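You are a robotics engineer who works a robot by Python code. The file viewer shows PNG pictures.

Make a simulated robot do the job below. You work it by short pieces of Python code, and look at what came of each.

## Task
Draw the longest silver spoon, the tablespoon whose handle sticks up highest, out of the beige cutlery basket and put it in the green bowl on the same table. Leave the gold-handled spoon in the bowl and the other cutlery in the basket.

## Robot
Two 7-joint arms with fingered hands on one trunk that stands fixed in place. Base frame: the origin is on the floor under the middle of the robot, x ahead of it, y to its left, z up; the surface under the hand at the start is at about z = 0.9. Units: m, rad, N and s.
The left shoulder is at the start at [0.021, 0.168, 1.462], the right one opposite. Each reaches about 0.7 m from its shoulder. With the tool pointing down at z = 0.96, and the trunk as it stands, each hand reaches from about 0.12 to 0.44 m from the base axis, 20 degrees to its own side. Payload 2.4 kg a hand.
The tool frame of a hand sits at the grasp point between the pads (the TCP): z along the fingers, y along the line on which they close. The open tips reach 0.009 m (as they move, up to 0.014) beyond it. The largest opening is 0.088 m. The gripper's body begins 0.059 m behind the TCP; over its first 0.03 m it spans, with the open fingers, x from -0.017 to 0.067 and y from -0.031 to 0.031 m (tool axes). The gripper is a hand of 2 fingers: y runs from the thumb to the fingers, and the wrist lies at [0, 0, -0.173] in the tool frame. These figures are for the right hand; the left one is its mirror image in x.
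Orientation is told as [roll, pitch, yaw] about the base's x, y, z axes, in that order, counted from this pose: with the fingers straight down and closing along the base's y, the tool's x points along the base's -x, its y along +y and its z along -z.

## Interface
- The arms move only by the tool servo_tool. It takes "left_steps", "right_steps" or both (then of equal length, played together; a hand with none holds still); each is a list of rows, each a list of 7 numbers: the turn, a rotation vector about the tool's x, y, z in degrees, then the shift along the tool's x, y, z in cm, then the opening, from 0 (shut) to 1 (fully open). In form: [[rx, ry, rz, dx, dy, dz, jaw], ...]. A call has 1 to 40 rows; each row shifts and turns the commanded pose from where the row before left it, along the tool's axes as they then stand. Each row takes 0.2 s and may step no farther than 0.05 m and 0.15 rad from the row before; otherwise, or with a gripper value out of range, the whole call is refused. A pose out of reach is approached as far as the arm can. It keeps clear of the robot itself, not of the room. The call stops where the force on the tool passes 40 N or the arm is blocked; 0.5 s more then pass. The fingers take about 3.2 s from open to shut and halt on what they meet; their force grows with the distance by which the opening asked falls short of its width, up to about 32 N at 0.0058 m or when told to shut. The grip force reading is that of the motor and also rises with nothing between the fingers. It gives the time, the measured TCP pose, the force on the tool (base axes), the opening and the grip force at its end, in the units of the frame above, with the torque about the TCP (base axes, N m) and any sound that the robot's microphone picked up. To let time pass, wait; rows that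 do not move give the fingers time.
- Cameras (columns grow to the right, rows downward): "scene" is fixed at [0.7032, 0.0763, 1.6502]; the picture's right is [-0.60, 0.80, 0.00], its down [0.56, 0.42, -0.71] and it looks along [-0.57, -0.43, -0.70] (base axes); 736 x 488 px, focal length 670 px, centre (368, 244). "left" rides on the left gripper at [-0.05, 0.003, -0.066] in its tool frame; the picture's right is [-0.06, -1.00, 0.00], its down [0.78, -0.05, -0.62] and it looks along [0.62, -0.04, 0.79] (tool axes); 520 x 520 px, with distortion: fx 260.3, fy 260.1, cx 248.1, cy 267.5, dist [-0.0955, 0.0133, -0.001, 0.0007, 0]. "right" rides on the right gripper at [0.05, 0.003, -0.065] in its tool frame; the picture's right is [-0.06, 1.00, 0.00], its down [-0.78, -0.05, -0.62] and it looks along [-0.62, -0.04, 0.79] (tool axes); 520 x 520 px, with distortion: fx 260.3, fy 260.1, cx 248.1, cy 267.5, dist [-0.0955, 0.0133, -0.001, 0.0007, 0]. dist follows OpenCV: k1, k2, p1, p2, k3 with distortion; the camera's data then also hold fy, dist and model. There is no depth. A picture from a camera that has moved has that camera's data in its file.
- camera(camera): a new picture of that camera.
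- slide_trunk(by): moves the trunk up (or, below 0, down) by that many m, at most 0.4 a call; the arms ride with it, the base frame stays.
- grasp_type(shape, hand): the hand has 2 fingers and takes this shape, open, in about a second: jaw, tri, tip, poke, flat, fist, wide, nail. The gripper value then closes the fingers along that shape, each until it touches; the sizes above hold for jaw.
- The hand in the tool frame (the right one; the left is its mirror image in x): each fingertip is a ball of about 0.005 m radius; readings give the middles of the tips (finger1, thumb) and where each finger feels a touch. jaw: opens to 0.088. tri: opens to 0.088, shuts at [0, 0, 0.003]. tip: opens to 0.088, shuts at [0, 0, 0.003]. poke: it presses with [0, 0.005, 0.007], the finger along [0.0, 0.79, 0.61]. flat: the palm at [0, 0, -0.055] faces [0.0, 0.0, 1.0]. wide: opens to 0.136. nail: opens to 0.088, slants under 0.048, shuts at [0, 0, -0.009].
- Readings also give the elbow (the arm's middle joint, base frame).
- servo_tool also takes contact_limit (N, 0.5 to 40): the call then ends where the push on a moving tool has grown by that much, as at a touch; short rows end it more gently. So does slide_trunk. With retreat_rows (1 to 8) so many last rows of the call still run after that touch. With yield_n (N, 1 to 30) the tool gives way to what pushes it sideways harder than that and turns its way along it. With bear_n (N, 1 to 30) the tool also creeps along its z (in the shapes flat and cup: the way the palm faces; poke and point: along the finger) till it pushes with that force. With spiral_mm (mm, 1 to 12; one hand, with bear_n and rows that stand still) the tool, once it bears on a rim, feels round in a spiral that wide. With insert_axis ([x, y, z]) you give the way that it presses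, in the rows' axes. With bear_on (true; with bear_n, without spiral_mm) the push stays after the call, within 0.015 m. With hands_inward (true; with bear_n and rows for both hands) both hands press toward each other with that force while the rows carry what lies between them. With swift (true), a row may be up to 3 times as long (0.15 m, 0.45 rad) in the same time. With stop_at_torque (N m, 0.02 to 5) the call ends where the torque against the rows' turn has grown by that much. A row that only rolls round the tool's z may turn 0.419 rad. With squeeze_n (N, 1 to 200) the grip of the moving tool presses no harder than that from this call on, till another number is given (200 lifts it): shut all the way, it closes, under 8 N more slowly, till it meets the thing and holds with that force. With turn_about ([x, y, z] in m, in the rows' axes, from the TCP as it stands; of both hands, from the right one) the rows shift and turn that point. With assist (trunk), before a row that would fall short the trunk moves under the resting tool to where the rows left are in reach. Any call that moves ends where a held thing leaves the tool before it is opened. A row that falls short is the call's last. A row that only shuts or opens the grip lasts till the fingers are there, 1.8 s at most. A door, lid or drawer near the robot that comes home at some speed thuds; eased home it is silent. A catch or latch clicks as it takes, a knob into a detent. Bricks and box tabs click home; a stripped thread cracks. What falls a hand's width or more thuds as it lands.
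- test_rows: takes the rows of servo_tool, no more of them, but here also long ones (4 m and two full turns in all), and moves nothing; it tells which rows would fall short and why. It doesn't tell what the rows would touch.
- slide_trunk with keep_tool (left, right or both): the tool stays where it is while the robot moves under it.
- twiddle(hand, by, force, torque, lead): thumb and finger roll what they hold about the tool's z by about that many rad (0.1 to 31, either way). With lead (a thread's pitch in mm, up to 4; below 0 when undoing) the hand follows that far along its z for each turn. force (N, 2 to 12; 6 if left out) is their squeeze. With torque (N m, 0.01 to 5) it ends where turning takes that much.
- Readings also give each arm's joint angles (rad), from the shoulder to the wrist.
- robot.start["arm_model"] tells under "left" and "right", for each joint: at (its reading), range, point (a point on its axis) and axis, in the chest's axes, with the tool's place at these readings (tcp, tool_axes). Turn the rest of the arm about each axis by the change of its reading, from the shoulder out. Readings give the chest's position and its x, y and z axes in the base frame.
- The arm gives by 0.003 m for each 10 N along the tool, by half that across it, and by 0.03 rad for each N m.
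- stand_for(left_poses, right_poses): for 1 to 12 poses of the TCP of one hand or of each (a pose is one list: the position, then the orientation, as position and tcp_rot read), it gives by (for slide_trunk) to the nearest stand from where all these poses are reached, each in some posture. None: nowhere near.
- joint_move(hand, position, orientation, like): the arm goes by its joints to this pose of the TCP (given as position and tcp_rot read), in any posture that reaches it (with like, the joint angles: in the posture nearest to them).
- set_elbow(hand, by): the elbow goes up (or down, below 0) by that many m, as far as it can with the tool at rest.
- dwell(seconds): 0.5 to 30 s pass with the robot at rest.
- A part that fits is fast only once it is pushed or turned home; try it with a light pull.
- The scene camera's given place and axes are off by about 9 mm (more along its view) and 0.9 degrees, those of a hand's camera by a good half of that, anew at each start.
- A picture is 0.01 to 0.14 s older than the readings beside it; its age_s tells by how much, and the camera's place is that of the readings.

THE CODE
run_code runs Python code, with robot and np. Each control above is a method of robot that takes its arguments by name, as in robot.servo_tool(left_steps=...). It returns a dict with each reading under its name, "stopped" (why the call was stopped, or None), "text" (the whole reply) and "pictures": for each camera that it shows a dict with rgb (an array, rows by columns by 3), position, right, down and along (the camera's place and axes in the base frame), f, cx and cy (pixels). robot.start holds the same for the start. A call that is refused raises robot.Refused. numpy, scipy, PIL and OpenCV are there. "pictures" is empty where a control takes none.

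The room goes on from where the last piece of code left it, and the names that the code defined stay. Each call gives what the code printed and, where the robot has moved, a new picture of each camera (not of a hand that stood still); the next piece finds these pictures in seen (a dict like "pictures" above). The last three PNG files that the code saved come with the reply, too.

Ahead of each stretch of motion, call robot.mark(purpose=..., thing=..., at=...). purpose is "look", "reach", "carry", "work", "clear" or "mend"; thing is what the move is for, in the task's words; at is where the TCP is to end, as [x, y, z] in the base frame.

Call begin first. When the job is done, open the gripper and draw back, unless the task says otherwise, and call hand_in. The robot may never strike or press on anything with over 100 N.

Request:
begin()

```text
The code runs in /workdir/runs/start0.
t: 0.0
left_position: [0.3576, -0.0128, 1.1401]
left_tcp_rot: [0.001, 0.002, 0.001]
left_contact_force: [0.0, -0.5, 0.5]
left_wrist_torque: [-0.03, 0.02, 0.02]
left_grip_width: 0.088
left_finger_force: 0.1
left_shape: jaw
left_fingertips: [[0.0004, 0.0488, 0.0035], [0.0001, -0.05, 0.0031]]
left_joint angles: [0.41, -0.19, -0.463, 1.569, 0.023, -2.014, 2.079]
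left_elbow: [0.1465, 0.1022, 1.2293]
right_position: [0.2498, -0.3133, 1.2157]
right_tcp_rot: [0.002, 0.002, 0.002]
right_contact_force: [-0.1, 0.1, -0.1]
right_wrist_torque: [-0.02, -0.03, 0.01]
right_grip_width: 0.088
right_finger_force: 0.1
right_shape: jaw
right_fingertips: [[-0.0004, 0.0499, 0.0036], [-0.0009, -0.0488, 0.0029]]
right_joint angles: [-0.195, 1.73, -0.201, 2.238, -1.7, 1.159, 2.264]
right_elbow: [0.0558, -0.4361, 1.4954]
trunk travel left (down, up): [-0.691, 0.159]
chest position: [0.0043, -0.0027, 1.4628]
chest axes: [[1.0, 0.0002, -0.0053], [-0.0002, 1.0, 0.0019], [0.0053, -0.0019, 1.0]]
at 0 s; pictures: scene, right, left
```

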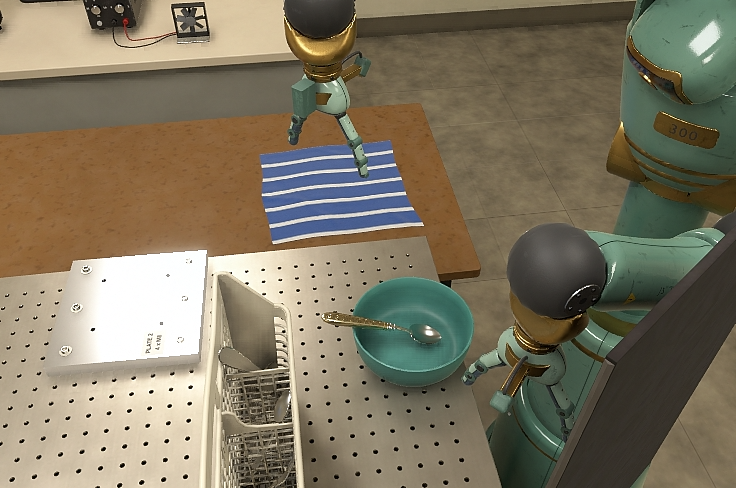

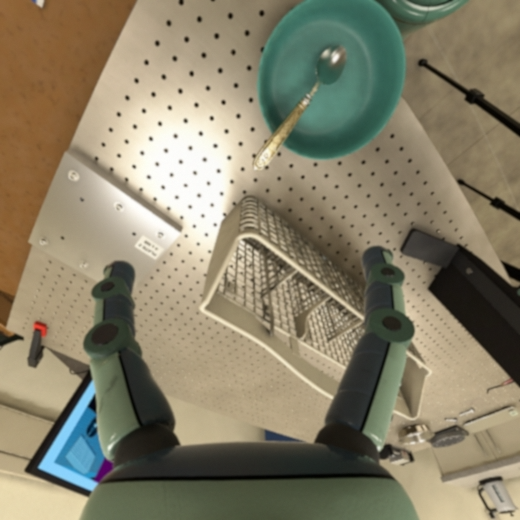

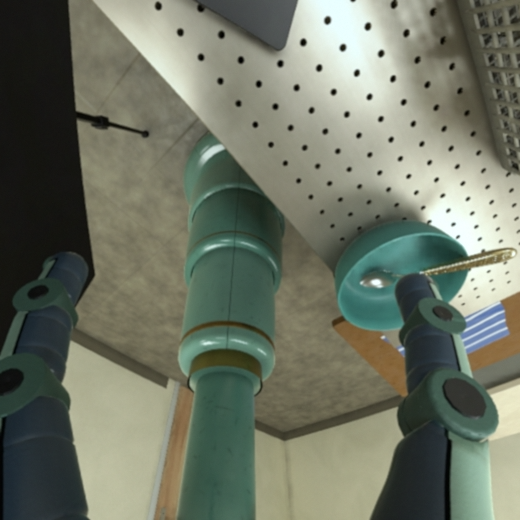

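```python
from PIL import Image
import cv2
S=robot.start
print(S.keys())
for k,v in S['pictures'].items():
    print(k,{a:b for a,b in v.items() if a!='rgb'})
print(S['arm_model'])
def crop(p,box,s,name):
    im=Image.fromarray(p['rgb']).crop(box)
    im=im.resize((int(im.width*s),int(im.height*s)),Image.BICUBIC); im.save(name)
P0=S['pictures']
crop(P0['scene'],(170,250,370,488),4,'a.png')
crop(P0['right'],(180,170,440,430),4,'b.png')
crop(P0['scene'],(0,0,736,488),2,'c.png')
```

```text
dict_keys(['stopped', 'text', 't', 'left_position', 'left_tcp_rot', 'left_contact_force', 'left_wrist_torque', 'left_grip_width', 'left_finger_force', 'left_shape', 'left_fingertips', 'left_joint angles', 'left_elbow', 'right_position', 'right_tcp_rot', 'right_contact_force', 'right_wrist_torque', 'right_grip_width', 'right_finger_force', 'right_shape', 'right_fingertips', 'right_joint angles', 'right_elbow', 'trunk travel left (down, up)', 'chest position', 'chest axes', 'pictures', 'arm_model'])
scene {'position': array([0.7032, 0.0763, 1.6502]), 'right': array([-0.6005,  0.7996,  0.    ]), 'down': array([ 0.56  ,  0.4206, -0.7138]), 'along': array([-0.5708, -0.4286, -0.7004]), 'f': 670.4, 'cx': 368.0, 'cy': 244.0, 'age_s': 0.097}
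right {'position': array([ 0.1992, -0.3099,  1.2804]), 'right': array([0.0589, 0.9983, 0.    ]), 'down': array([ 0.7848, -0.0462,  0.618 ]), 'along': array([ 0.6169, -0.0364, -0.7862]), 'f': 260.3, 'cx': 248.1, 'cy': 267.5, 'fy': 260.1, 'dist': array([-0.0955,  0.0133, -0.001 ,  0.0007,  0.    ]), 'model': 'radial', 'age_s': 0.072}
left {'position': array([ 0.4091, -0.0079,  1.2045]), 'right': array([ 6.30e-02, -9.98e-01, -5.00e-04]), 'down': array([-0.7829, -0.0497,  0.6202]), 'along': array([-0.6189, -0.0387, -0.7844]), 'f': 260.3, 'cx': 248.1, 'cy': 267.5, 'fy': 260.1, 'dist': array([-0.0955,  0.0133, -0.001 ,  0.0007,  0.    ]), 'model': 'radial', 'age_s': 0.069}
{'left': {'at': [0.4098, -0.19042, -0.46251, 1.5687, 0.02339, -2.01359, 2.07816], 'range': [[-1.15192, 2.96706], [-0.40143, 2.56563], [-2.56563, 2.56563], [0.03491, 2.51327], [-2.86234, 2.86234], [-2.00713, 2.00713], [-3.00197, 3.00197]], 'point': [[0.0168, 0.1065, 0.0002], [0.0168, 0.1705, 0.0001], [0.0487, 0.1551, -0.0729], [0.1447, 0.1069, -0.2311], [0.2183, 0.0667, -0.2212], [0.3519, -0.0076, -0.1474], [0.3523, -0.0077, -0.2024]], 'axis': [[0.0, -1.0, 0.0019], [0.9163, 0.0007, 0.4004], [-0.3932, 0.1909, 0.8994], [-0.4767, -0.8788, -0.0219], [-0.787, 0.4378, -0.4346], [-0.4858, -0.8741, -0.0008], [-0.0063, 0.0027, 1.0]], 'slides': [False, False, False, False, False, False, False], 'tcp': [0.353, -0.008, -0.3205], 'tool_axes': [[-1.0, -0.0001, -0.0063], [-0.0001, 1.0, -0.0027], [0.0063, -0.0027, -1.0]]}, 'right': {'at': [-0.196, 1.72962, -0.20089, 2.23751, -1.70065, 1.15907, 2.26387], 'range': [[-1.15192, 2.96706], [-0.40143, 2.56563], [-2.56563, 2.56563], [0.03491, 2.51327], [-2.86234, 2.86234], [-2.00713, 2.00713], [-3.00197, 3.00197]], 'point': [[0.0168, -0.101, 0.0006], [0.0168, -0.1651, 0.0007], [0.0193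, -0.2452, 0.0134], [0.0504, -0.4329, 0.0327], [0.1232, -0.408, -0.0022], [0.2432, -0.3087, -0.0696], [0.2436, -0.3089, -0.1246]], 'axis': [[0.0, -1.0, 0.0019], [-0.9813, 0.0004, 0.1926], [0.0305, -0.9871, 0.1571], [0.3821, 0.1567, 0.9107], [0.707, 0.5851, -0.3973], [-0.6396, 0.7687, -0.0062], [0.0063, -0.0028, -1.0]], 'slides': [False, False, False, False, False, False, False], 'tcp': [0.2443, -0.3092, -0.2427], 'tool_axes': [[-1.0, -0.0009, -0.0063], [-0.0009, 1.0, -0.0028], [0.0063, -0.0028, -1.0]]}}
at 0 s; pictures: a.png, b.png, c.png
```

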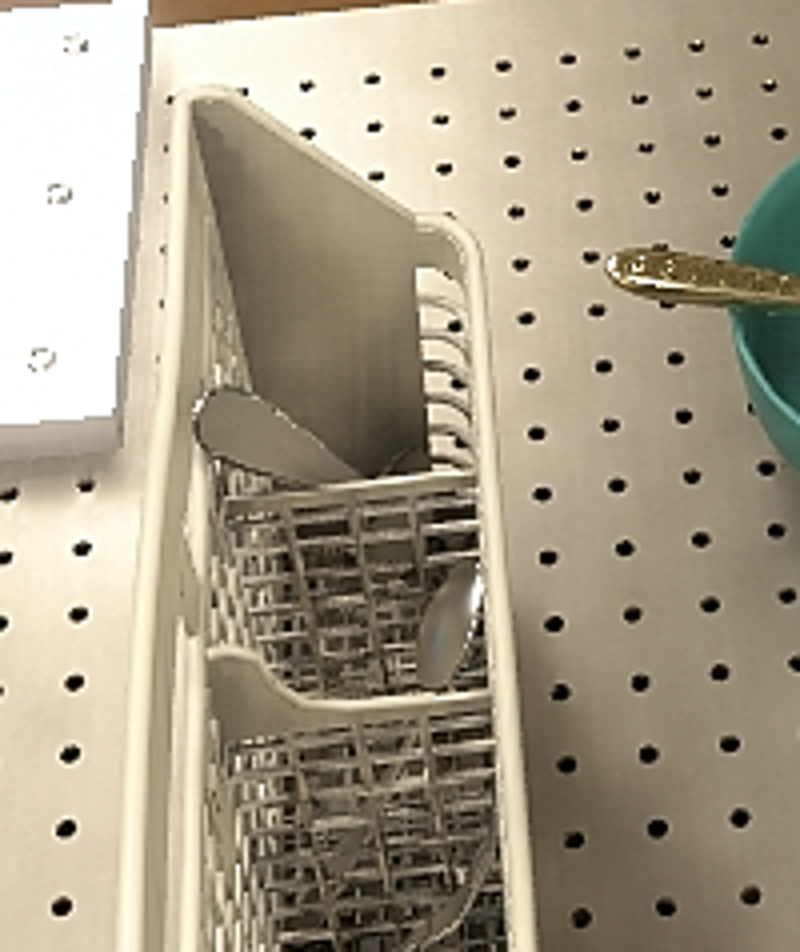

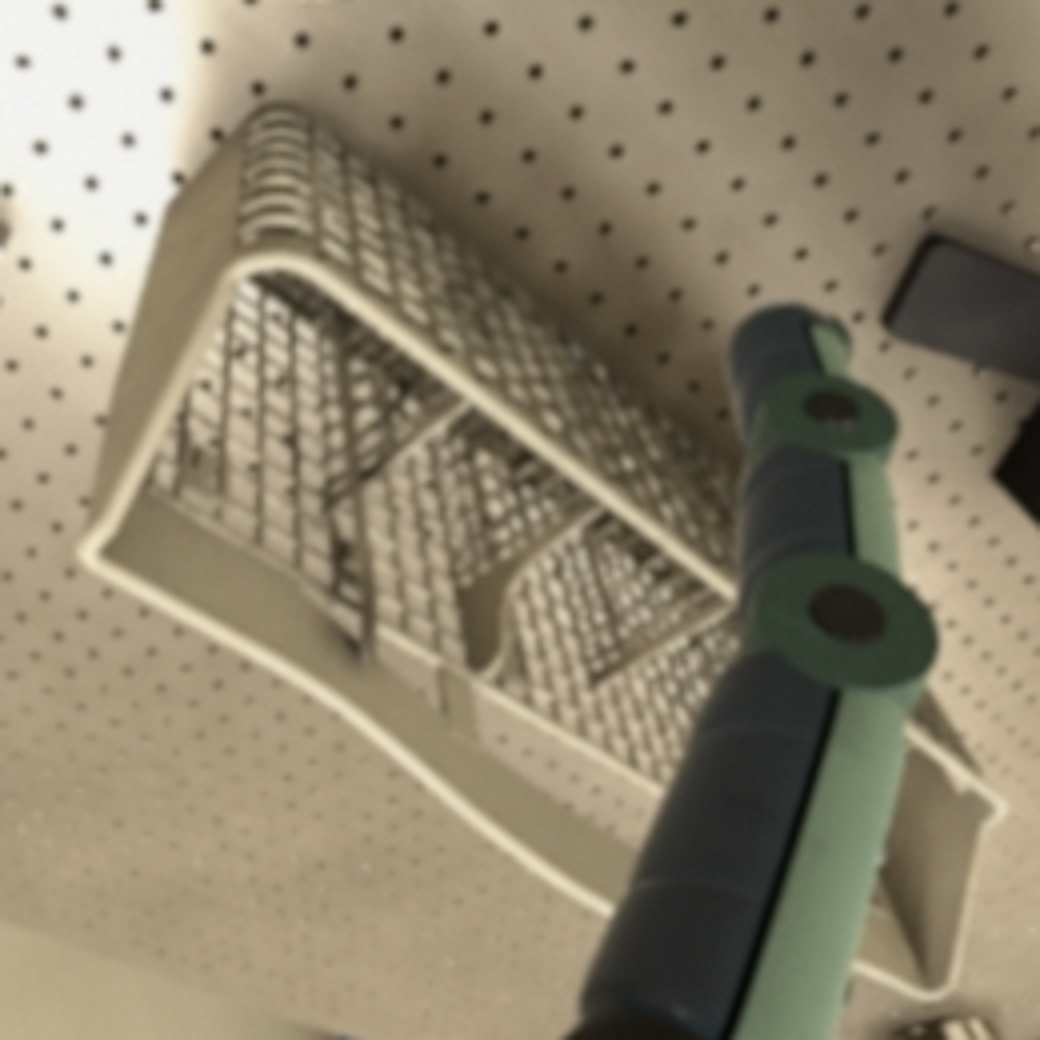

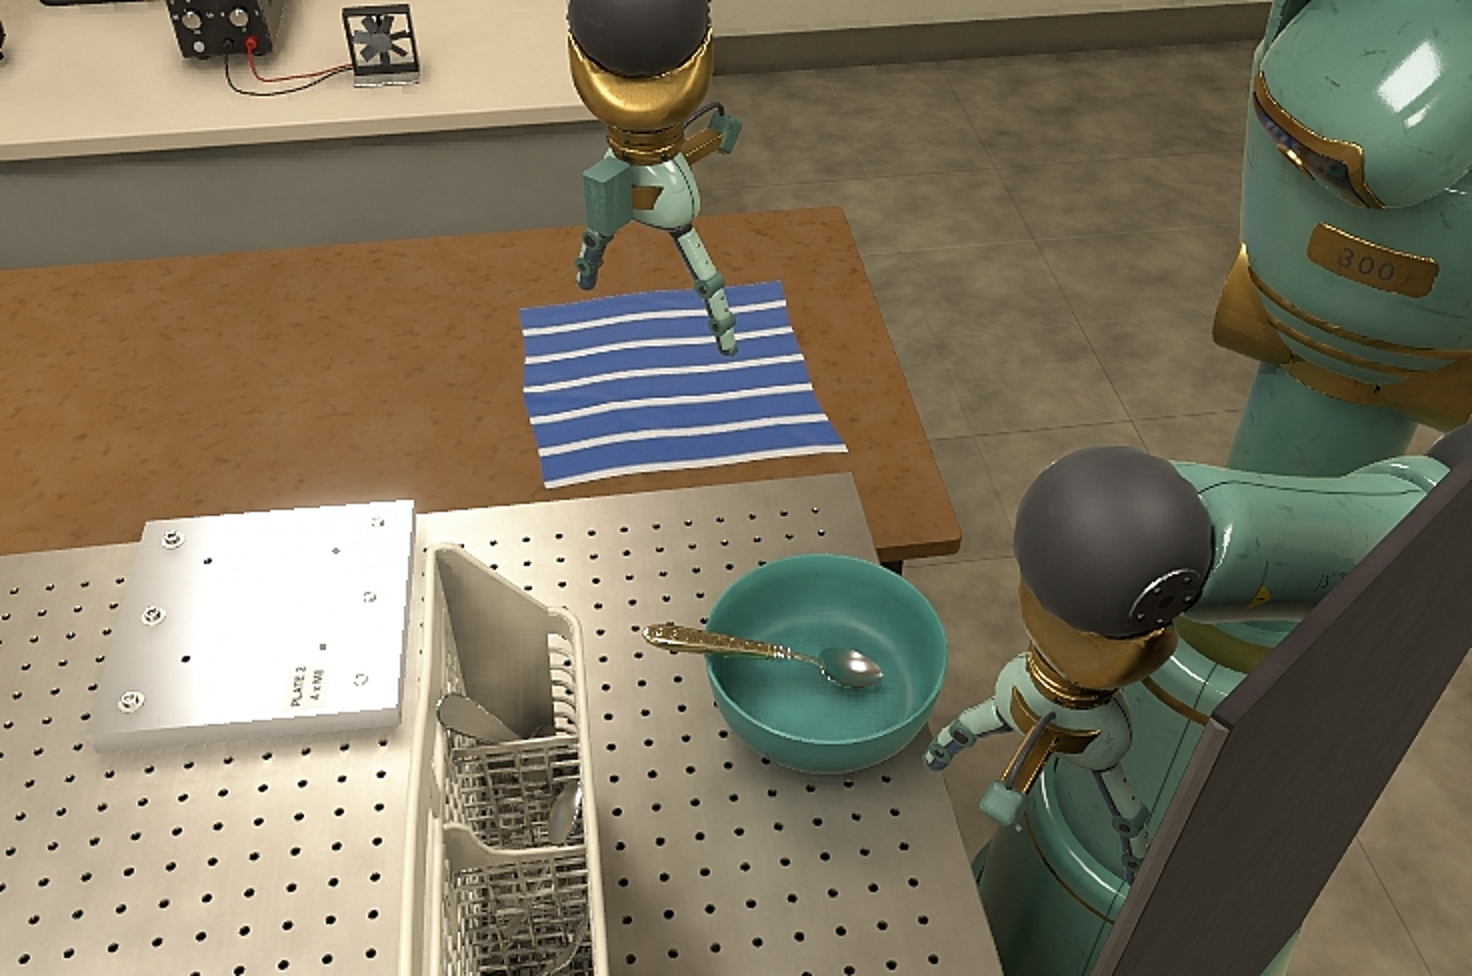

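```python
from scipy.spatial.transform import Rotation as Rot
def ray(p,u,v):
    fx=p['f']; fy=p.get('fy',fx)
    if 'dist' in p:
        K=np.array([[fx,0,p['cx']],[0,fy,p['cy']],[0,0,1]])
        x,y=cv2.undistortPointsIter(np.array([[[u,v]]],float),K,np.array(p['dist'],float),None,None,(3,100,1e-9))[0,0]
    else: x,y=(u-p['cx'])/fx,(v-p['cy'])/fy
    d=x*np.array(p['right'])+y*np.array(p['down'])+np.array(p['along'])
    return np.array(p['position'],float),d/np.linalg.norm(d)
def proj(p,X):
    X=np.atleast_2d(X)-p['position']
    c=np.stack([X@p['right'],X@p['down'],X@p['along']],1)
    fx=p['f']; fy=p.get('fy',fx)
    K=np.array([[fx,0,p['cx']],[0,fy,p['cy']],[0,0,1]])
    return cv2.projectPoints(c,np.zeros(3),np.zeros(3),K,np.array(p.get('dist',np.zeros(5)),float))[0][:,0]
def tri(*rs):
    A=np.zeros((3,3));b=np.zeros(3)
    for o,d in rs:
        M=np.eye(3)-np.outer(d,d);A+=M;b+=M@o
    X=np.linalg.solve(A,b)
    return X,[float(np.linalg.norm(np.cross(X-o,d))) for o,d in rs]
def onz(p,u,v,z):
    o,d=ray(p,u,v); return o+d*(z-o[2])/d[2]
def avg(cam,n=6):
    ps=[robot.camera(camera=cam)['pictures'][cam] for _ in range(n)]
    p=dict(ps[0]); p['rgb']=np.mean([q['rgb'] for q in ps],0).round().astype(np.uint8); return p
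A0={c:avg(c) for c in ['scene','right','left']}
def grid(p,box,s,name,step=10,pts=None):
    im=Image.fromarray(p['rgb']).crop(box)
    im=np.array(im.resize((int(im.width*s),int(im.height*s)),Image.LANCZOS))
    for u in range(-(-box[0]//step)*step,box[2],step):
        x=int((u-box[0]+.5)*s); cv2.line(im,(x,0),(x,8),(255,0,0),1); cv2.putText(im,str(u),(x-12,20),0,.4,(255,0,0),1)
    for v in range(-(-box[1]//step)*step,box[3],step):
        y=int((v-box[1]+.5)*s); cv2.line(im,(0,y),(8,y),(255,0,0),1); cv2.putText(im,str(v),(10,y+4),0,.4,(255,0,0),1)
    if pts is not None:
        for u,v in pts: cv2.circle(im,(int((u-box[0]+.5)*s),int((v-box[1]+.5)*s)),3,(255,0,255),-1)
    Image.fromarray(im).save(name)
grid(A0['scene'],(200,320,310,430),9,'a.png')
grid(A0['right'],(220,240,330,350),9,'b.png')
np.set_printoptions(precision=4,suppress=True)
sc,rc,lc=A0['scene'],A0['right'],A0['left']
print('handle tip',tri(ray(sc,220,353),ray(rc,271,334)))
print('gold tip',tri(ray(sc,322,316),ray(rc,256,168),ray(lc,517,253)))
print('gold bowl',tri(ray(sc,426,334),ray(rc,332,64),ray(lc,377,279)))
print('basket back corner',tri(ray(sc,218,273),ray(rc,201,308)))
print('basket front corner',tri(ray(sc,286,307),ray(rc,247,235)))
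print('plate corner',tri(ray(sc,199,355),ray(rc,181,230)))
print('plate bolt',tri(ray(sc,189,261),ray(rc,74,176)))
```

```text
handle tip (array([ 0.4612, -0.2974,  1.0813]), [0.0002816164276460048, 0.0002816164276460286])
gold tip (array([ 0.2901, -0.305 ,  0.9884]), [0.012056802707487185, 0.0019986038446872883, 0.01104513534924623])
gold bowl (array([ 0.1904, -0.2086,  0.9198]), [0.009952617791145998, 0.006108566286384652, 0.012071967830905276])
basket back corner (array([ 0.3919, -0.3692,  1.098 ]), [0.00036941193637234434, 0.0003694119363722658])
basket front corner (array([ 0.3462, -0.3178,  1.0331]), [0.00245385968757624, 0.0024538596875763766])
plate corner (array([ 0.4067, -0.4328,  0.9072]), [0.000317332973644561, 0.00031733297364459787])
plate bolt (array([ 0.2997, -0.5675,  0.9189]), [0.0008570492159329381, 0.0008570492159330691])
at 0 s; pictures: a.png, b.png
```

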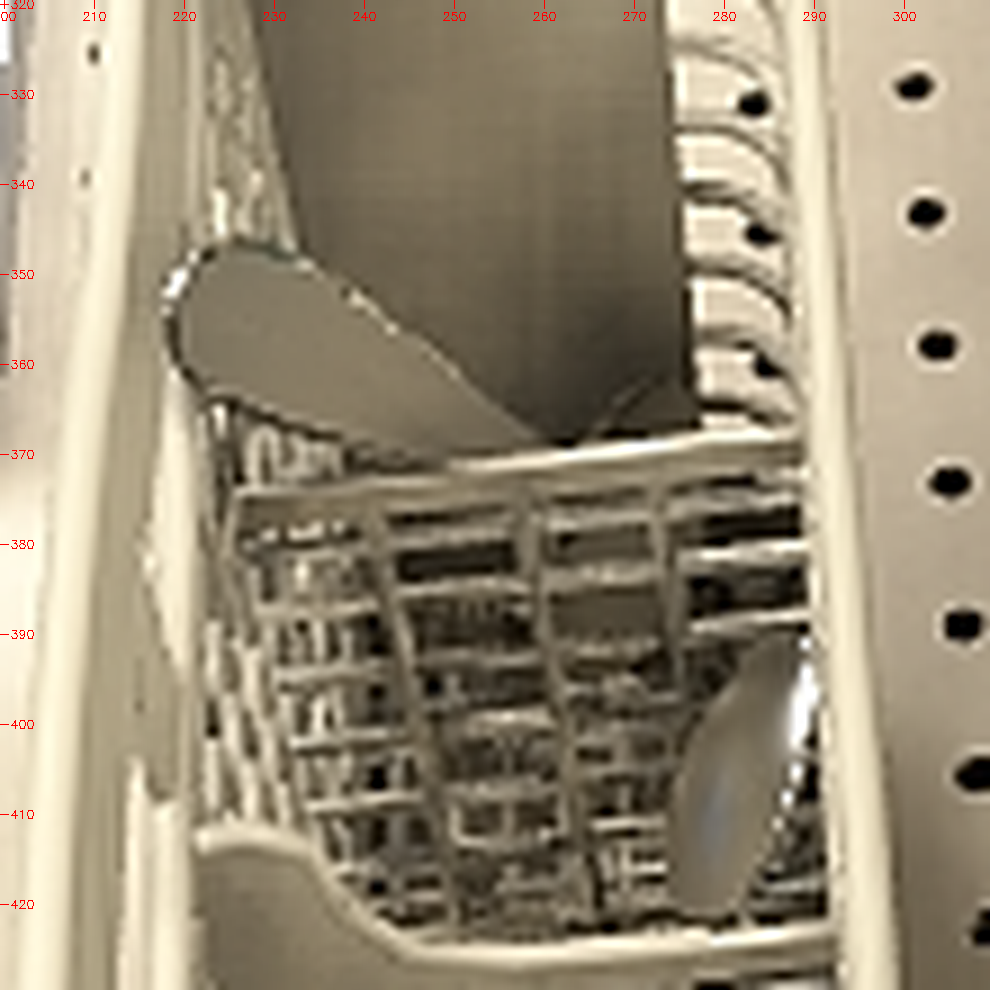

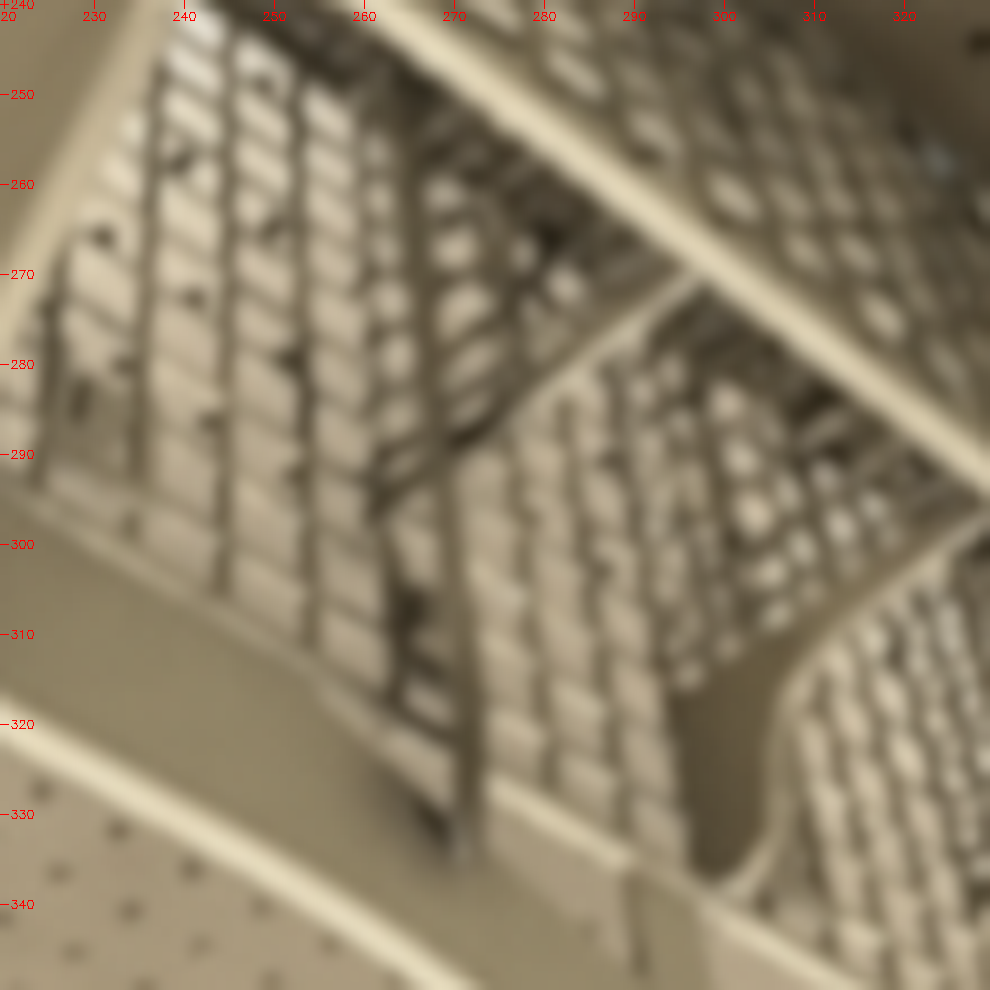

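```python
from scipy import ndimage as ndi
def holes(p,thr=0.62,sig=6,amin=2,amax=90):
    g=p['rgb'].astype(float).mean(2)
    bg=ndi.median_filter(g,size=15)
    r=g/np.maximum(bg,1)
    lab,n=ndi.label((r<thr)&(bg>70))
    out=[]
    for i,sl in enumerate(ndi.find_objects(lab)):
        m=lab[sl]==i+1;a=m.sum();h,w=m.shape
        if a<amin or a>amax or max(h,w)>11 or a<0.5*h*w: continue
        y0,y1,x0,x1=sl[0].start-3,sl[0].stop+3,sl[1].start-3,sl[1].stop+3
        if y0<0 or x0<0 or y1>g.shape[0] or x1>g.shape[1]: continue
        pr=r[y0:y1,x0:x1]
        ring=np.r_[pr[0],pr[-1],pr[:,0],pr[:,-1]]
        if ring.std()>0.04: continue
        wgt=np.clip(0.92-pr,0,None);yy,xx=np.mgrid[y0:y1,x0:x1]
        out.append(((wgt*xx).sum()/wgt.sum(),(wgt*yy).sum()/wgt.sum()))
    return np.array(out)
H={c:holes(A0[c],thr=0.7) for c in A0}
import itertools
W={c:np.array([onz(A0[c],u,v,0.9) for u,v in H[c]]) for c in H}
im=np.full((1100,1100,3),255,np.uint8)
def topx(X): return (int(550-(X[1]+0.25)*1300),int(1050-(X[0]-0.05)*1300))
for c,col in zip(['scene','right','left'],[(255,0,0),(0,150,0),(0,0,255)]):
    print(c,len(H[c]))
    for X in W[c]:
        if np.abs(X).max()<3: cv2.circle(im,topx(X),3,col,-1)
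Image.fromarray(im).save('a.png')
def ortho(p,z,x0=0.05,x1=0.7,y0=-0.65,y1=0.05,res=0.0007):
    xs=np.arange(x1,x0,-res);ys=np.arange(y1,y0,-res)
    X,Y=np.meshgrid(xs,ys,indexing='ij')
    uv=proj(p,np.stack([X.ravel(),Y.ravel(),np.full(X.size,z)],1)).reshape(*X.shape,2).astype(np.float32)
    return cv2.remap(p['rgb'],uv[...,0],uv[...,1],cv2.INTER_CUBIC)
Image.fromarray(ortho(sc,0.9)).save('b.png');Image.fromarray(ortho(rc,0.9)).save('c.png')
```

```text
scene 171
right 156
left 91
at 0 s; pictures: a.png, b.png, c.png
```

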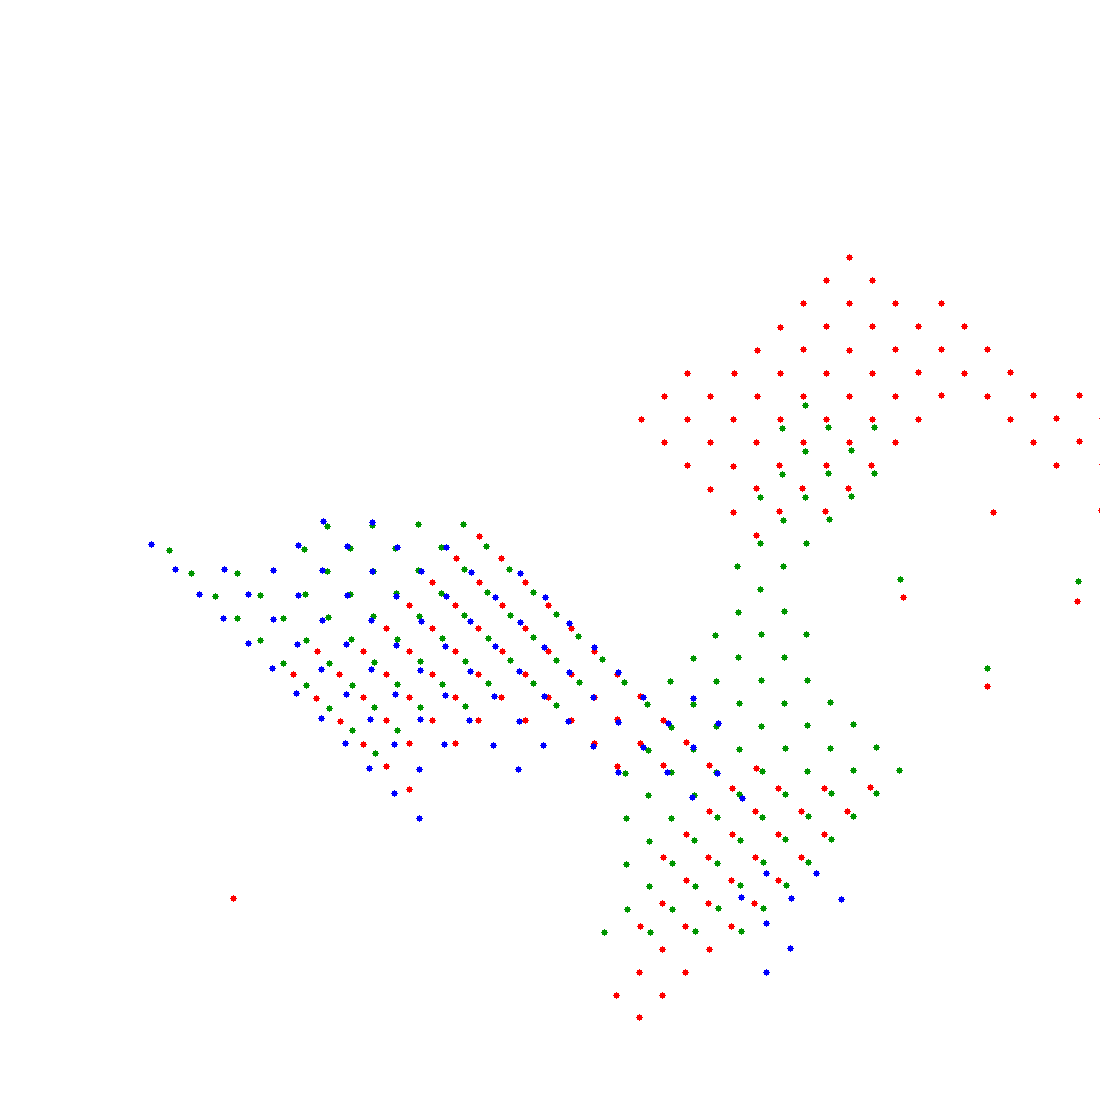

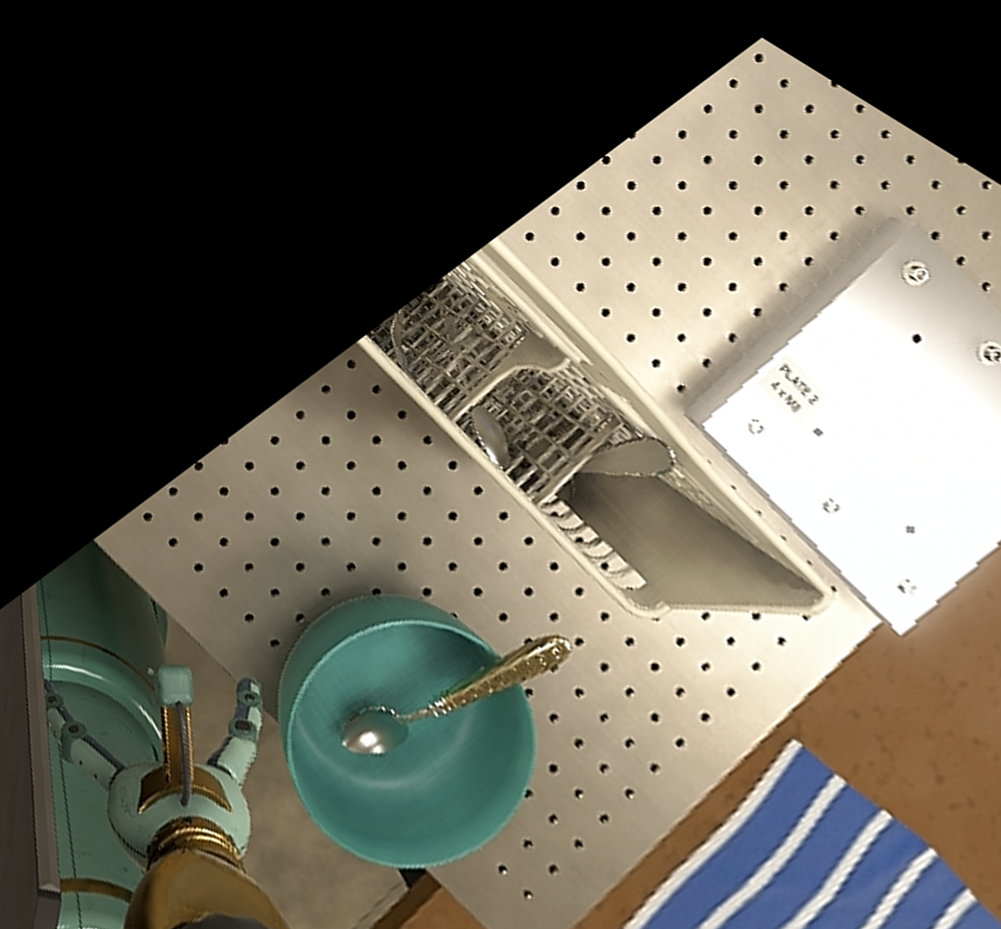

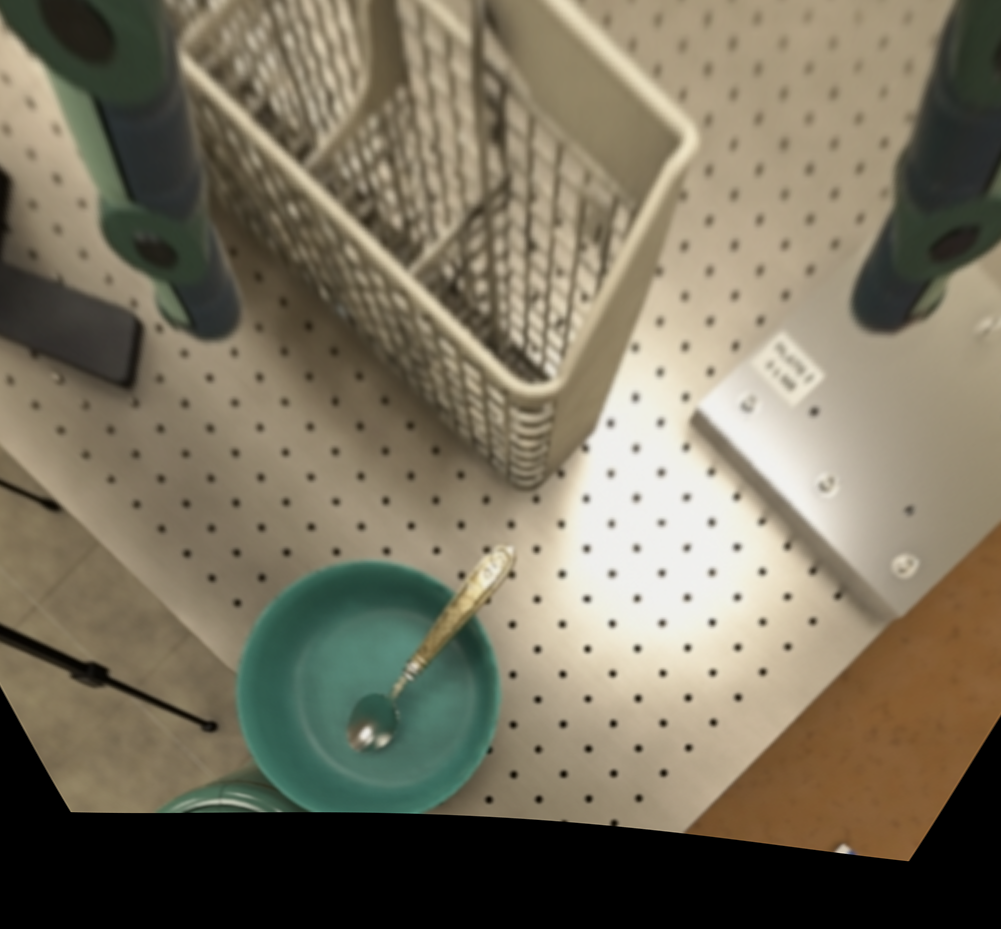

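```python
from scipy.optimize import least_squares
def adj(p,x):
    q=dict(p);R=Rot.from_rotvec(x[:3]).as_matrix()
    for k in ['right','down','along']: q[k]=R@p[k]
    q['position']=p['position']+x[3:6];return q
def gridpts(ij,g):
    a=g[2];e1=np.array([np.cos(a),np.sin(a)]);e2=np.array([-np.sin(a),np.cos(a)])
    xy=g[:2]+0.025*(ij[:,:1]*e1+ij[:,1:]*e2)
    return np.c_[xy,np.full(len(xy),g[3])]
def toij(X,g):
    a=g[2];d=(X[:,:2]-g[:2])/0.025
    return np.c_[d@[np.cos(a),np.sin(a)],d@[-np.sin(a),np.cos(a)]]
seed=np.array([0.305,-0.34])
w=W['right'];g0=np.r_[w[np.argmin(np.linalg.norm(w[:,:2]-seed,axis=1)),:2],np.pi/4,0.9]
def fitcam(p,h,g,seed,x0=None):
    x=np.zeros(6) if x0 is None else x0.copy()
    for rad in [0.045,0.07,0.1,0.15,0.2,0.3,0.45]:
        q=adj(p,x);w=np.array([onz(q,u,v,g[3]) for u,v in h]);f=toij(w,g);ij=f.round()
        m=(np.linalg.norm(w[:,:2]-seed,axis=1)<rad)&(np.abs(f-ij).max(1)<(0.45 if rad<0.05 else 0.25))
        r=least_squares(lambda x:np.r_[(proj(adj(p,x),gridpts(ij[m],g))-h[m]).ravel()/0.4,x[:3]/0.012,x[3:]/0.01],x,loss='soft_l1');x=r.x
    e=np.linalg.norm(proj(adj(p,x),gridpts(ij,g))-h,axis=1);m&=e<1.2
    return x,ij[m],h[m],e[m].mean()
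F={c:fitcam(A0[c],H[c],g0,seed) for c in A0}
for c in F: print(c,np.degrees(F[c][0][:3]),F[c][0][3:],len(F[c][1]),F[c][3])
C={c:adj(A0[c],F[c][0]) for c in F}
sc,rc,lc=C['scene'],C['right'],C['left']
print('gold tip',tri(ray(sc,322,316),ray(rc,256,168),ray(lc,517,253)))
print('gold bowl',tri(ray(sc,426,334),ray(rc,332,64),ray(lc,377,279)))
print('handle tip',tri(ray(sc,218.5,353),ray(rc,271,336)))
print('basket back corner',tri(ray(sc,218,273),ray(rc,201,308)))
print('plate corner',tri(ray(sc,199,355),ray(rc,181,230)))
R0=np.diag([-1.,1,-1])
def Rof(rpy): return Rot.from_euler('xyz',rpy).as_matrix()@R0
def rpyof(R): return Rot.from_matrix(R@R0.T).as_euler('xyz')
tips=[np.array(S[h+'_position'])+Rof(S[h+'_tcp_rot'])@np.array(t) for h in ['left','right'] for t in S[h+'_fingertips']]
print(proj(sc,tips),proj(A0['scene'],tips),proj(rc,tips[2:]),proj(A0['right'],tips[2:]))
grid(sc,(270,90,390,190),8,'a.png',pts=proj(sc,tips))
grid(sc,(450,350,590,450),7,'b.png',pts=proj(sc,tips))
grid(rc,(80,220,420,340),4,'c.png',pts=proj(rc,tips[2:]))
```

```text
scene [-0.2802  0.4492 -0.0633] [-0.0018 -0.0051 -0.0097] 164 0.09046364362578913
right [ 0.21    0.2978 -0.6106] [ 0.0014 -0.0002  0.0043] 153 0.10129219059427368
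left [ 0.3269 -0.0915  0.6269] [-0.0146 -0.0266 -0.0198] 91 0.09285256936650382
gold tip (array([ 0.2896, -0.3059,  0.9889]), [0.008296793675371842, 0.0006365243444139454, 0.008273590870400666])
gold bowl (array([ 0.1948, -0.212 ,  0.9284]), [0.008308172263146164, 0.0019416548666909368, 0.007300173175904242])
handle tip (array([ 0.4609, -0.2992,  1.0874]), [0.000585289085647452, 0.0005852890856475248])
basket back corner (array([ 0.3904, -0.37  ,  1.1019]), [0.0009133035957213971, 0.0009133035957214012])
plate corner (array([ 0.4031, -0.4331,  0.9136]), [2.8890502729762844e-05, 2.8890502729797786e-05])
[[579.6996 431.1062]
 [477.142  372.5166]
 [370.4181 166.347 ]
 [298.6938 133.6785]] [[572.8984 425.8479]
 [472.7854 368.2985]
 [368.4458 164.8258]
 [297.7425 132.2455]] [[394.9485 243.2705]
 [111.0432 262.5294]] [[397.7459 254.2354]
 [105.6672 270.4994]]
at 0 s; pictures: a.png, b.png, c.png
```

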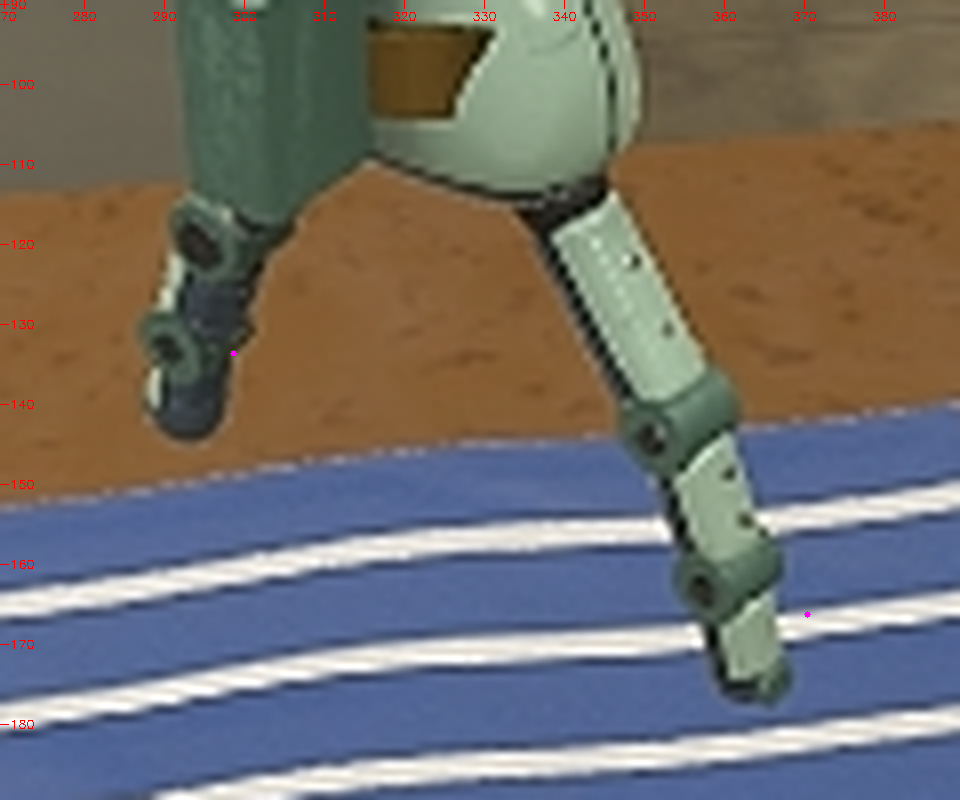

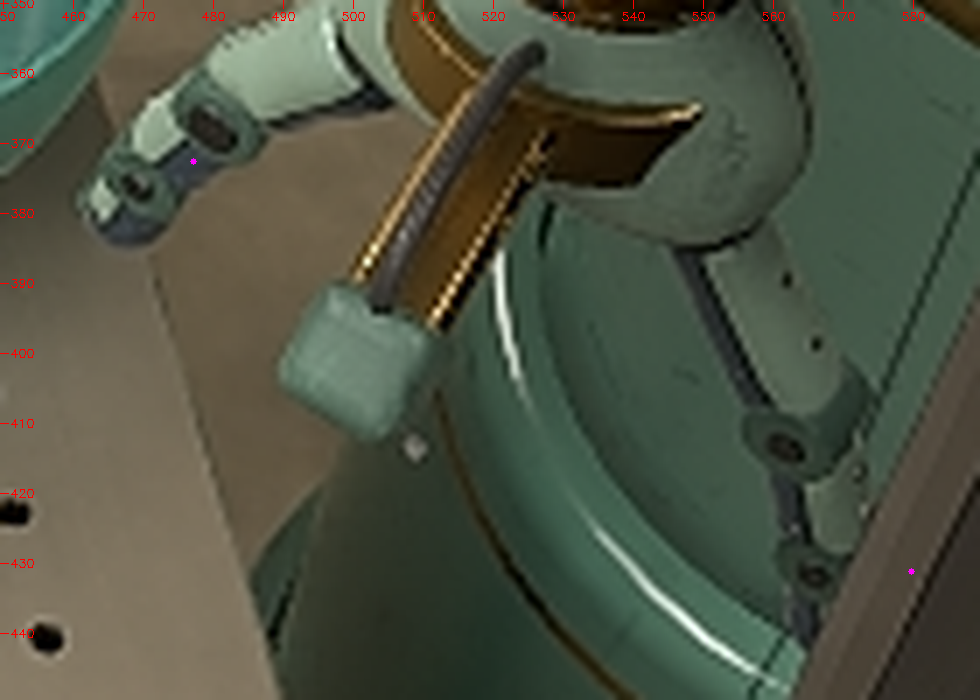

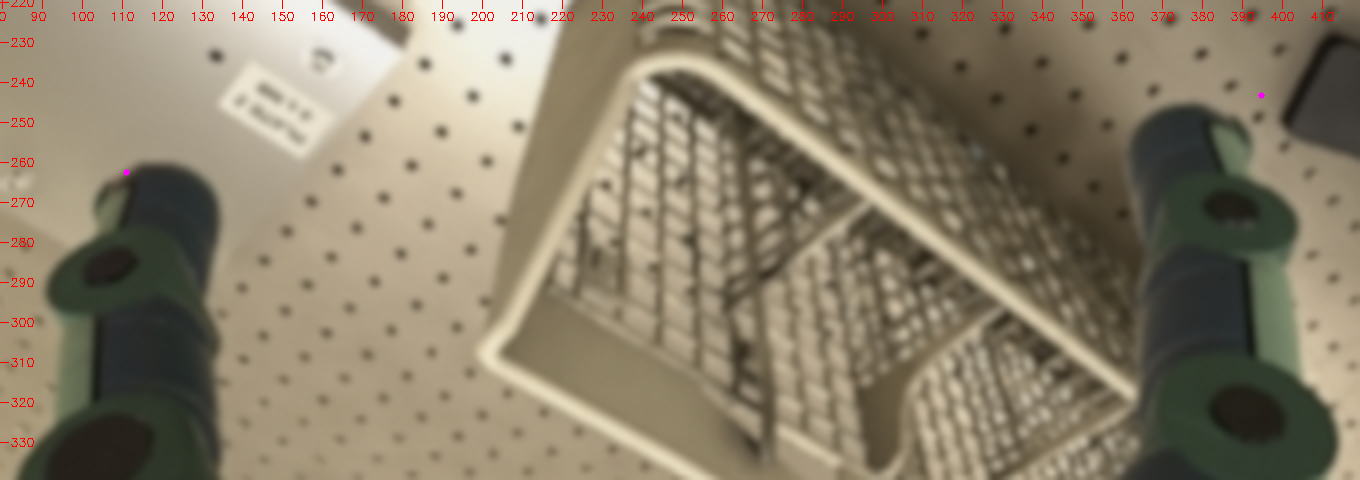

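```python
grid(A0['left'],(20,230,470,340),3,'a.png')
tipsT=np.array([[0,0.0493,0.0033],[0,-0.0495,0.0031]])
TW={h:np.array(S[h+'_position'])+tipsT@Rof(S[h+'_tcp_rot']).T for h in ['left','right']}
obs={'scene':(np.r_[TW['right'],TW['left'][1:]],np.array([[363.3,173],[292.8,139.8],[467.5,378.8]]),1.0),
     'right':(TW['right'],np.array([[377,259.5],[119,274]]),2.0),
     'left':(TW['left'],np.array([[66,269],[415,290]]),3.0)}
names=['scene','right','left']
def run(off):
    def res(x):
        g=x[18:];r=[]
        for i,c in enumerate(names):
            xc=x[6*i:6*i+6];q=adj(A0[c],xc)
            r+=[(proj(q,gridpts(F[c][1]+off.get(c,0),g))-F[c][2]).ravel()/0.3,(proj(q,obs[c][0])-obs[c][1]).ravel()/obs[c][2]]
            s=1 if c=='scene' else 0.6
            r+=[xc[:3]/(0.012*s),xc[3:]/(0.012*s)]
        return np.concatenate(r)
    return least_squares(res,np.r_[np.zeros(18),g0])
best=[]
for ol in [(1,0),(1,1),(0,0),(2,0)]:
  for os_ in [(0,0),(1,0),(-1,0),(0,1),(0,-1)]:
    r=run({'left':np.array(ol),'scene':np.array(os_)});best.append((r.cost,ol,os_,r.x))
best.sort(key=lambda t:t[0])
for b in best[:4]: print(b[:3])
x=best[0][3];G=x[18:];print(G)
C={c:adj(A0[c],x[6*i:6*i+6]) for i,c in enumerate(names)}
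for i,c in enumerate(names): print(c,np.degrees(x[6*i:6*i+3]),x[6*i+3:6*i+6],(proj(C[c],obs[c][0])-obs[c][1]).ravel())
sc,rc,lc=C['scene'],C['right'],C['left']
print('gold tip',tri(ray(sc,322,316),ray(rc,256,168),ray(lc,517,253)))
print('gold bowl',tri(ray(sc,426,334),ray(rc,332,64),ray(lc,377,279)))
print('handle tip',tri(ray(sc,218.5,353),ray(rc,271,336)))
print('basket back corner',tri(ray(sc,218,273),ray(rc,201,308)))
print('plate corner',tri(ray(sc,199,355),ray(rc,181,230)))
```

```text
(np.float64(53.14055447162414), (1, 0), (0, 0))
(np.float64(248.00812991707977), (2, 0), (1, 0))
(np.float64(282.76204246848107), (1, 0), (1, 0))
(np.float64(298.7063266062244), (1, 1), (0, 0))
[ 0.2898 -0.3395  0.7865  0.9047]
scene [-0.2798  0.4583 -0.0028] [-0.0107 -0.001  -0.005 ] [-0.8092 -0.873  -1.2392 -0.5712  0.9218  1.6211]
right [ 0.2479  0.2277 -0.5331] [-0.0077  0.003   0.0088] [-3.5851 -2.2489 -4.8195 -1.6265]
left [ 0.3022 -0.1069  0.6889] [-0.006  -0.005  -0.0151] [-9.3643 -1.1349 -4.6569 -0.5266]
gold tip (array([ 0.2843, -0.3034,  0.9849]), [0.0007657734417696987, 0.0008555385767022477, 0.000673110993142266])
gold bowl (array([ 0.1852, -0.2069,  0.9204]), [0.0010052390704547538, 0.00023616476281849885, 0.0008137836663195317])
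handle tip (array([ 0.4523, -0.2955,  1.092 ]), [0.0006087689515736572, 0.0006087689515737359])
basket back corner (array([ 0.3818, -0.3665,  1.1064]), [0.0009269179136313681, 0.000926917913631347])
plate corner (array([ 0.3946, -0.4293,  0.9183]), [3.357294012720803e-05, 3.357294012705443e-05])
at 0 s; pictures: a.png
```

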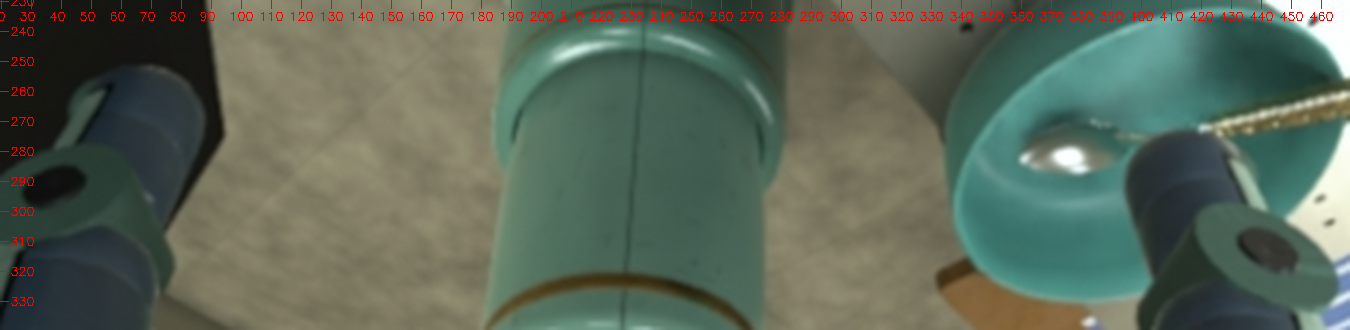

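```python
def curve_tri(p1,pts1,p2,poly2):
    poly2=np.array(poly2,float);out=[]
    ts=np.linspace(0,len(poly2)-1,400)
    pp=np.c_[np.interp(ts,range(len(poly2)),poly2[:,0]),np.interp(ts,range(len(poly2)),poly2[:,1])]
    rs=[ray(p2,*q) for q in pp]
    for q in pts1:
        r1=ray(p1,*q);c=[tri(r1,r) for r in rs];i=np.argmin([k[1][0] for k in c]);out.append((c[i][0],round(c[i][1][0],4),pp[i]))
    return out
print('back top edge')
for o in curve_tri(rc,[(203,311),(220,320),(245,335),(268,349),(290,368),(310,385),(330,397)],sc,[(216.5,276),(213.5,320),(211,360),(207.5,390),(205,420),(202,460),(201,487)]): print(o)
print('front top edge')
for o in curve_tri(rc,[(262,240),(298,267),(329,293),(360,318)],sc,[(288.5,312),(290.5,340),(292,370),(296,420),(298,450),(301,487)]): print(o)
print('divider',tri(ray(sc,226,374),ray(rc,262,296)),tri(ray(sc,288,368),ray(rc,297,270)))
print('divider2',tri(ray(sc,222,412),ray(rc,300,339)),tri(ray(sc,291,422),ray(rc,328,296)))
print('spoon')
for o in curve_tri(sc,[(219,353.5),(225,355),(235,358),(245,363.5),(255,369)],rc,[(271.3,338),(271.3,325),(271,312),(269.7,300),(268,285),(266,270),(264,255),(262,245)]): print(o)
grid(sc,(310,265,490,395),6,'a.png')
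grid(rc,(240,0,420,180),6,'b.png')
grid(sc,(200,400,310,488),9,'c.png')
```

```text
back top edge
(array([ 0.386 , -0.3648,  1.1064]), 0.0013, array([216.5, 276. ]))
(array([ 0.3996, -0.35  ,  1.1087]), 0.0, array([215.7331, 287.2481]))
(array([ 0.4249, -0.3256,  1.1101]), 0.0, array([214.109 , 311.0677]))
(array([ 0.4503, -0.3009,  1.1122]), 0.0, array([212.4662, 336.5414]))
(array([ 0.4728, -0.2761,  1.1247]), 0.0, array([211.2632, 355.7895]))
(array([ 0.496 , -0.2523,  1.1354]), 0.0, array([208.8947, 378.0451]))
(array([ 0.5257, -0.2245,  1.1383]), 0.0, array([205.3759, 415.4887]))
front top edge
(array([ 0.344 , -0.3011,  1.0454]), 0.0, array([288.6754, 314.4561]))
(array([ 0.3869, -0.259 ,  1.0425]), 0.0, array([291.3872, 357.7444]))
(array([ 0.4283, -0.2176,  1.0479]), 0.0, array([294.4261, 400.3258]))
(array([ 0.4775, -0.1681,  1.0514]), 0.0, array([298.8571, 460.5714]))
divider (array([ 0.4416, -0.305 ,  1.0339]), [0.0013180259718722084, 0.0013180259718721871]) (array([ 0.3964, -0.2578,  1.0355]), [0.0011280061202984157, 0.0011280061202985341])
divider2 (array([ 0.491 , -0.2547,  1.0706]), [0.0003004333660031731, 0.00030043336600319624]) (array([ 0.4451, -0.2117,  1.0349]), [0.0022874371228450924, 0.0022874371228450334])
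spoon
(array([ 0.4513, -0.2954,  1.0897]), 0.0, array([271.3   , 333.6667]))
(array([ 0.4452, -0.2948,  1.0811]), 0.0, array([271.3, 325. ]))
(array([ 0.4344, -0.2942,  1.0648]), 0.0, array([270.7035, 309.2632]))
(array([ 0.4227, -0.2952,  1.0413]), 0.0, array([268.5368, 289.7368]))
(array([ 0.4097, -0.2967,  1.0152]), 0.0, array([265.9298, 269.4737]))
at 0 s; pictures: a.png, b.png, c.png
```

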